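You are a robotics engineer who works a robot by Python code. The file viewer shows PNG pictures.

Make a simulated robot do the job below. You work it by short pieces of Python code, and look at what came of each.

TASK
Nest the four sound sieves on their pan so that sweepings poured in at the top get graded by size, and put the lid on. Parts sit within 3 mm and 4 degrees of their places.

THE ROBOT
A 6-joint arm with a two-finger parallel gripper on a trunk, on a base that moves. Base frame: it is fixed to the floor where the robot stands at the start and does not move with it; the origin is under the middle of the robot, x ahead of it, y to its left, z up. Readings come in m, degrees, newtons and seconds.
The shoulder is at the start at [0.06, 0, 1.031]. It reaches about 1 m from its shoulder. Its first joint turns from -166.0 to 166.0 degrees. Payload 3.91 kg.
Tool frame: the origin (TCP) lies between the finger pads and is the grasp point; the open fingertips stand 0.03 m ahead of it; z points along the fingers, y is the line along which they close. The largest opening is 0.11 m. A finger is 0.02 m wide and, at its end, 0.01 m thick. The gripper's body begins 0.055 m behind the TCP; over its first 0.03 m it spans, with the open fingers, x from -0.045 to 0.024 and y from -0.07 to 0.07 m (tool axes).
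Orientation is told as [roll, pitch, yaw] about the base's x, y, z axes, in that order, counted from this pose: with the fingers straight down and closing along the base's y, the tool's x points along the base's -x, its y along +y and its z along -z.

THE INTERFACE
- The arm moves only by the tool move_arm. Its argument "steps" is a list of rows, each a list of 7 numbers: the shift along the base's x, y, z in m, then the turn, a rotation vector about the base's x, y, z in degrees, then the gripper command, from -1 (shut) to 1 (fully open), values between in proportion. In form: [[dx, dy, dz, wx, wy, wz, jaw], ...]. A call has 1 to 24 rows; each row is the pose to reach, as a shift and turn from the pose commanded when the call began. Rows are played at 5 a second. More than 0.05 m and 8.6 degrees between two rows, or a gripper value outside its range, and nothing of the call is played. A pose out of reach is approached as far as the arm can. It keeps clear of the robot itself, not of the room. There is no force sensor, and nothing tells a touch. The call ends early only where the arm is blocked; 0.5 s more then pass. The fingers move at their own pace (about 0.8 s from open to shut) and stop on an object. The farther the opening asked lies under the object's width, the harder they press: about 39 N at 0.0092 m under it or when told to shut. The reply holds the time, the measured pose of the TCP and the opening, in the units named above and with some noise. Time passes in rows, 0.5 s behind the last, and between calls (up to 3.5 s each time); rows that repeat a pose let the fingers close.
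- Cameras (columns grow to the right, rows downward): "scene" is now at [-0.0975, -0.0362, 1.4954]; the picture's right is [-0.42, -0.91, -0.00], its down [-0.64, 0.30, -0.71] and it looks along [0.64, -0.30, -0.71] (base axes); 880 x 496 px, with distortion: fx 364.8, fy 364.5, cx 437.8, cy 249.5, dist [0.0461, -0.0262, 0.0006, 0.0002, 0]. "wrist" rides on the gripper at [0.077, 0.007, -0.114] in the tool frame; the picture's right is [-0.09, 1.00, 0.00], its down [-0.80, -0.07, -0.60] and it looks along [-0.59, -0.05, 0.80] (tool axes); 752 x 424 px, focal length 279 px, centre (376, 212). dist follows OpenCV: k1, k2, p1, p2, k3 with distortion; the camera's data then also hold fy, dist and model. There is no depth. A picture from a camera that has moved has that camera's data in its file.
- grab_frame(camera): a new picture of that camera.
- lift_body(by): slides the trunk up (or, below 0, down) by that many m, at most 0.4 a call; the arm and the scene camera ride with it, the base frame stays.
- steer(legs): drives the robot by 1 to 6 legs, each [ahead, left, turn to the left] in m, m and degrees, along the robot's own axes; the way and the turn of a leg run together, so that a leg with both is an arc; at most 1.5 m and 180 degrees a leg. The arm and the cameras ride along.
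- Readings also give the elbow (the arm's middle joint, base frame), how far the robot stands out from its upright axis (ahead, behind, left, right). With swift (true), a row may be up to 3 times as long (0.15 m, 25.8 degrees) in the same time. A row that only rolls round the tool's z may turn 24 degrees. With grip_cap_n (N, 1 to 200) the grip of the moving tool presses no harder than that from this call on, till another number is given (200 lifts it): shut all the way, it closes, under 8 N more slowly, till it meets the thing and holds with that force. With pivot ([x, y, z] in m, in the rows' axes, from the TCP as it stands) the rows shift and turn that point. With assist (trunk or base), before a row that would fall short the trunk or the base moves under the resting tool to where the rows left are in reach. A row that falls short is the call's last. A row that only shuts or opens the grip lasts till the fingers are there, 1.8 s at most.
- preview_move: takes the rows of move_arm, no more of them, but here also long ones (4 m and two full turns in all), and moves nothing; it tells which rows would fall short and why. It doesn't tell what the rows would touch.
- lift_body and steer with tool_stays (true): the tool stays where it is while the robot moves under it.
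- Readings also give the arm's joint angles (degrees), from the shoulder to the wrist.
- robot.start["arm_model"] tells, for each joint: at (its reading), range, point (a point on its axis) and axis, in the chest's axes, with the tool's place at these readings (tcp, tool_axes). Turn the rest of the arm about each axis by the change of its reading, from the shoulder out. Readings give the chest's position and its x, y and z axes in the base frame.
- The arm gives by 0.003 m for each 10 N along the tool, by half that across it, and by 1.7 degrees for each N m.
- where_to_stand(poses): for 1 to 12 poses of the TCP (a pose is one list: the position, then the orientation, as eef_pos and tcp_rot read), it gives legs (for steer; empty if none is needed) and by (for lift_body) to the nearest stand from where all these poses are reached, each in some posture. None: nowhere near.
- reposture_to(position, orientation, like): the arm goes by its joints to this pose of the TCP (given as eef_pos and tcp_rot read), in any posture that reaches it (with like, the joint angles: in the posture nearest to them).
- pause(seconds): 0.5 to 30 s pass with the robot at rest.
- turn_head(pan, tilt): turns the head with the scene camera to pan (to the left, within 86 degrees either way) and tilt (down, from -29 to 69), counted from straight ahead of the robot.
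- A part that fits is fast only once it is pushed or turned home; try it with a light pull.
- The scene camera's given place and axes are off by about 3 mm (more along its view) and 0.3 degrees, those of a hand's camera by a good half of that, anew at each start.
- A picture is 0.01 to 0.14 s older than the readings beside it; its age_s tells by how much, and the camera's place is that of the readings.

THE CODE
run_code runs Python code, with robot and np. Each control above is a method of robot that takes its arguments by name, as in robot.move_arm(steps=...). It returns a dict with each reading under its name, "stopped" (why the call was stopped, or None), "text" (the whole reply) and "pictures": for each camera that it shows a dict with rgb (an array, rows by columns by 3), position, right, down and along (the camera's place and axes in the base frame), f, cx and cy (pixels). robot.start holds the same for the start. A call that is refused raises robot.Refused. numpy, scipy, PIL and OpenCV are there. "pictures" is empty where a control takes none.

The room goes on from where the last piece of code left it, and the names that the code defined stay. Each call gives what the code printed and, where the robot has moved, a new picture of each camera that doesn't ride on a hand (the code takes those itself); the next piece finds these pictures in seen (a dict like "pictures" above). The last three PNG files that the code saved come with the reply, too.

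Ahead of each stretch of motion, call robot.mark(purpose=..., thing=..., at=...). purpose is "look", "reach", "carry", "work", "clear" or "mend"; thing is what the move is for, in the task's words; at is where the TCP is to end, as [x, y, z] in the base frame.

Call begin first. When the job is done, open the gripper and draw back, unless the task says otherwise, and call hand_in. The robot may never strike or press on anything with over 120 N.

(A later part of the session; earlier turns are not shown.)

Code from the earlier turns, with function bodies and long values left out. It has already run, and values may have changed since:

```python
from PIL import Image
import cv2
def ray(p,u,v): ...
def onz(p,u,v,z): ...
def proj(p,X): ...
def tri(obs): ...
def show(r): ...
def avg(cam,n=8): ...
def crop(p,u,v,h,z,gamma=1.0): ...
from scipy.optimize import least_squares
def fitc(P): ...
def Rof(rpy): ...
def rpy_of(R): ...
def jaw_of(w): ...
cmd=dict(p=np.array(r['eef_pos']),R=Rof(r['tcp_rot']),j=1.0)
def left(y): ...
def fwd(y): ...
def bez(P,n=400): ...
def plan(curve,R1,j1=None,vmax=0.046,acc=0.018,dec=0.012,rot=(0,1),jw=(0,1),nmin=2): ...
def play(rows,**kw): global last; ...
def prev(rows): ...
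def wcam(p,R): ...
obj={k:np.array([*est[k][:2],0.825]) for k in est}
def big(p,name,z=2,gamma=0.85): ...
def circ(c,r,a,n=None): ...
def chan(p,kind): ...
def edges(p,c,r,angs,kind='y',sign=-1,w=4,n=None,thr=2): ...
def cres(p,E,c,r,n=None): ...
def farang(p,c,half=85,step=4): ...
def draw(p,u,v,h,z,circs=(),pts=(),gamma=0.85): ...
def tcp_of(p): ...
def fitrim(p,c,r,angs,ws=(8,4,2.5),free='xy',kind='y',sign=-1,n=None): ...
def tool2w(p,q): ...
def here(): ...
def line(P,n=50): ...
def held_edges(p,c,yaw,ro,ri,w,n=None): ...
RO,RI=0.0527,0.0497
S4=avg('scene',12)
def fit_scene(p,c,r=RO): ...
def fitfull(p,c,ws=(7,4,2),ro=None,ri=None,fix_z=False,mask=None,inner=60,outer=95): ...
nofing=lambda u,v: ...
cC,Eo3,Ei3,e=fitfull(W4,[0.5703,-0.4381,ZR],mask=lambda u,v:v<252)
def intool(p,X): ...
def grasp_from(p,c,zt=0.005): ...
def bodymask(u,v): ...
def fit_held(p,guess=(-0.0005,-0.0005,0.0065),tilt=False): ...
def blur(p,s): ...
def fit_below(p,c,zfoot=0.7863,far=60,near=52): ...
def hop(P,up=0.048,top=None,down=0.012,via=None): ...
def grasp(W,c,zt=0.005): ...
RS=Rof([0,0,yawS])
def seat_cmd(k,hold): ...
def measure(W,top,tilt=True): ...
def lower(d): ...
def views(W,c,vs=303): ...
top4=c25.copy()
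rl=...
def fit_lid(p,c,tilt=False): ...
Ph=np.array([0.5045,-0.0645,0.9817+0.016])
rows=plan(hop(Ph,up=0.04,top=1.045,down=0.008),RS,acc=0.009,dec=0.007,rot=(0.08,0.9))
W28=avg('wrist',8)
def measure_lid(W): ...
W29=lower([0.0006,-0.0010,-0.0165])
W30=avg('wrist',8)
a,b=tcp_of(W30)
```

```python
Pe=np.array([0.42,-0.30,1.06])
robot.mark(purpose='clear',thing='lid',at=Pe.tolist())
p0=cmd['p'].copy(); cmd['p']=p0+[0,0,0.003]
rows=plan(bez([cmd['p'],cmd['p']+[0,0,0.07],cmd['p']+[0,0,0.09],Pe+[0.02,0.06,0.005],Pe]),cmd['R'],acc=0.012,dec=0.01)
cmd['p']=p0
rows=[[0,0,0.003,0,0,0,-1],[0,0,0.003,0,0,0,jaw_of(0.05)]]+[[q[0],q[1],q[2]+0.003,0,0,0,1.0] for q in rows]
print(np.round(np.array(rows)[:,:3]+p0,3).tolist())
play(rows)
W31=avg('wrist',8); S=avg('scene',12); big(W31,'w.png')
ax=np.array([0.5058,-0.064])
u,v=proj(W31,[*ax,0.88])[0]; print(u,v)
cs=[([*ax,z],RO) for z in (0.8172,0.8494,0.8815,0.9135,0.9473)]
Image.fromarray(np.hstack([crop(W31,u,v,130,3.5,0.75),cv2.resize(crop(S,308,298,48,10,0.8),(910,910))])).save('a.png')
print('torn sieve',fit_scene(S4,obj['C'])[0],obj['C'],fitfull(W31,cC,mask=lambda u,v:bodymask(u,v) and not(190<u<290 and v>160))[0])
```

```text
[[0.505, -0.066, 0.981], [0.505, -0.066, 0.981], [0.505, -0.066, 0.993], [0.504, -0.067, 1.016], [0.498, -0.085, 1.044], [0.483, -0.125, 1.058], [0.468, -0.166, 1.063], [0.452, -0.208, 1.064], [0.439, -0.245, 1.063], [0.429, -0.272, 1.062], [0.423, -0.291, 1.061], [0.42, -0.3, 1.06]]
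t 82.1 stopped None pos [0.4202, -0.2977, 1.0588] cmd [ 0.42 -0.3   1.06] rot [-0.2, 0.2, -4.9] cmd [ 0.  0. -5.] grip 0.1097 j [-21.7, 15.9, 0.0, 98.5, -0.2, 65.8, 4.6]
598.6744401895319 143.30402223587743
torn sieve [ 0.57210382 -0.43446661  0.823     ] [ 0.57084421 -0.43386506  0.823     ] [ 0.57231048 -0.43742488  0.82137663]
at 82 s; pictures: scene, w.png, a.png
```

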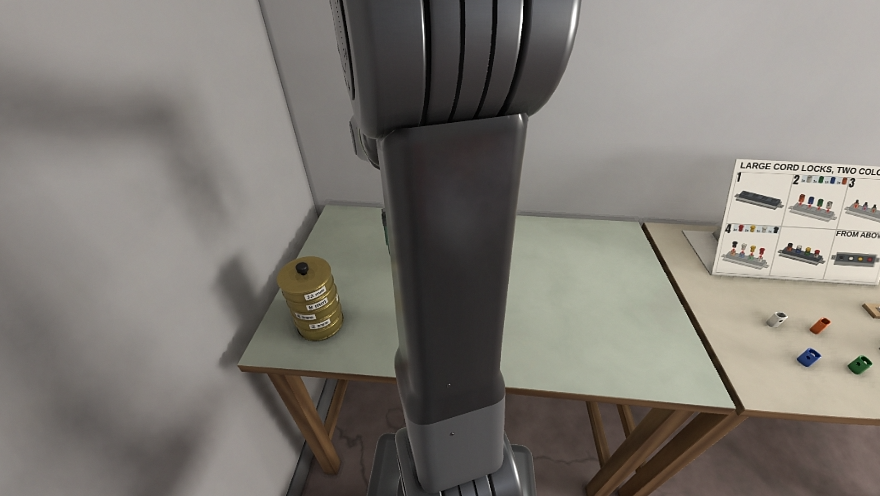

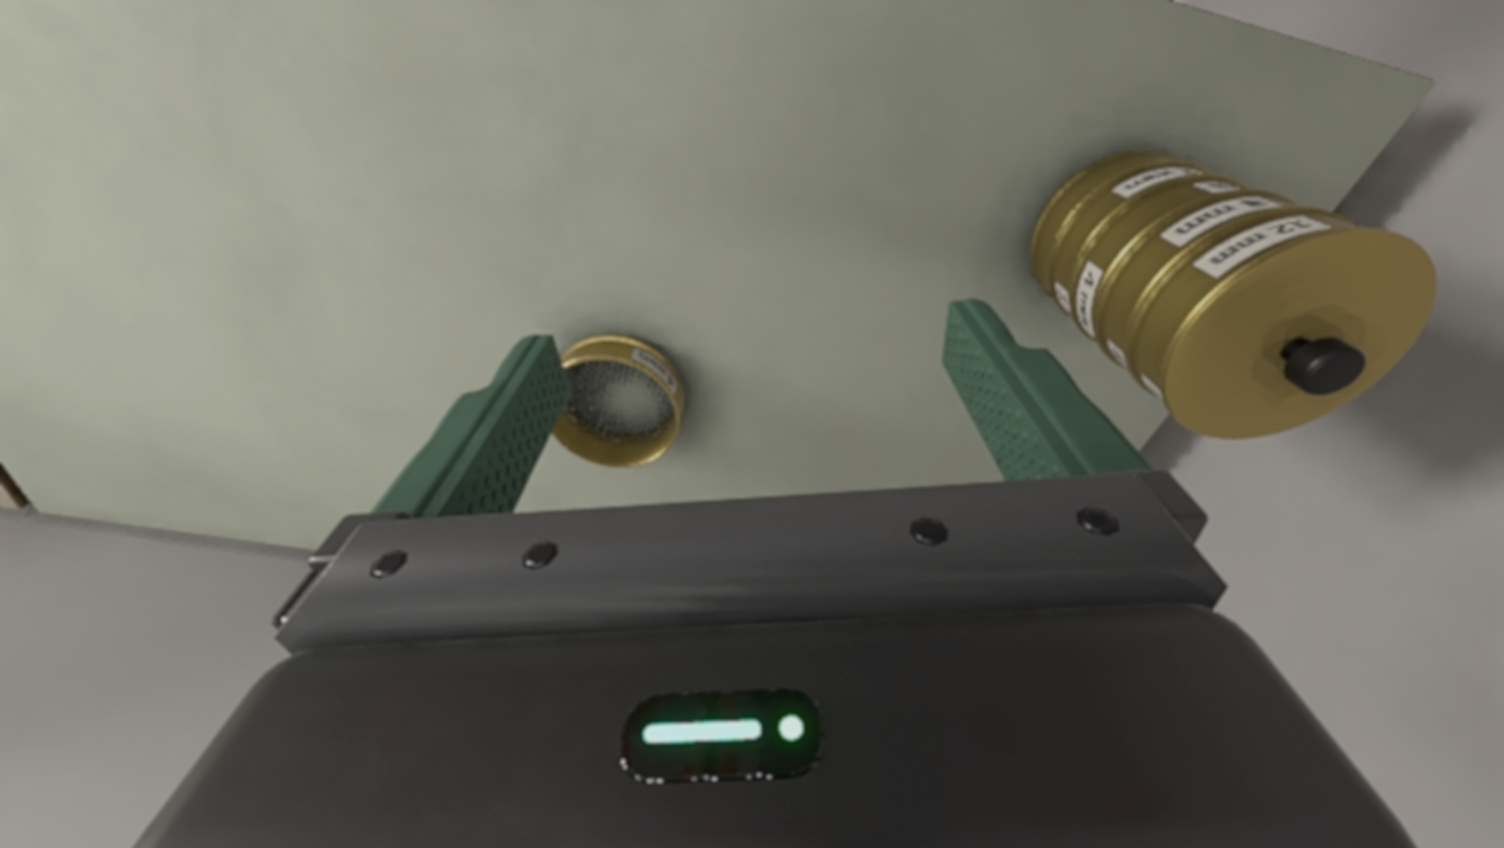

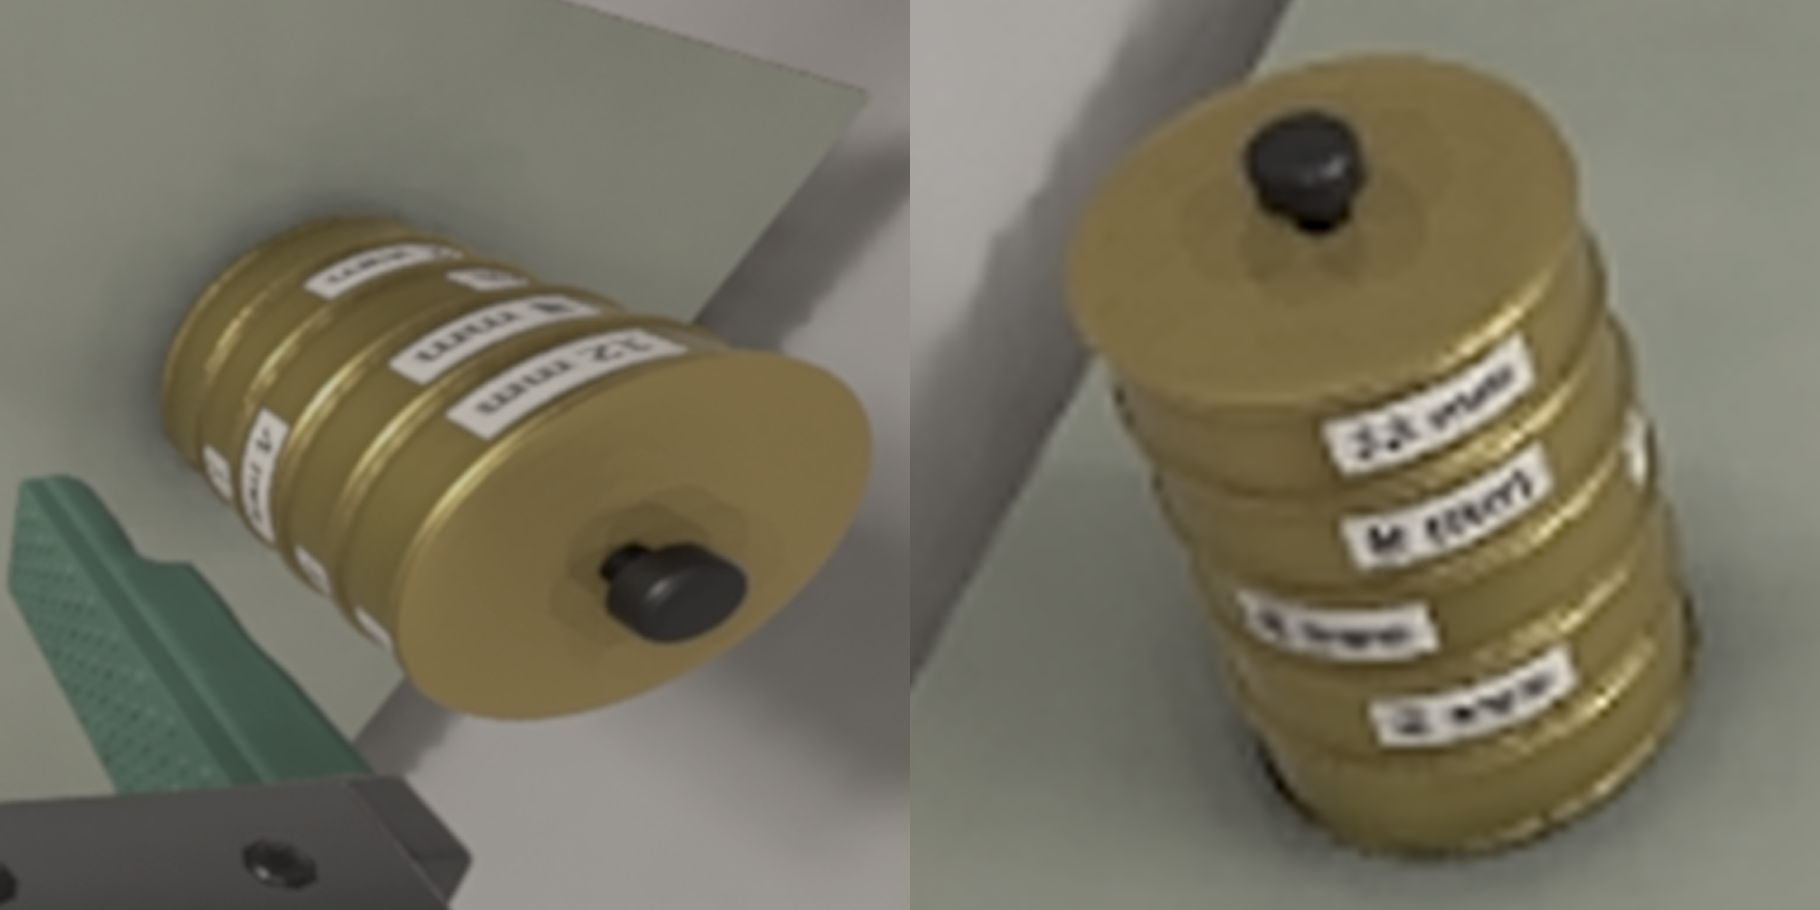

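Request:
hand_in()

```text
Handed in.
```

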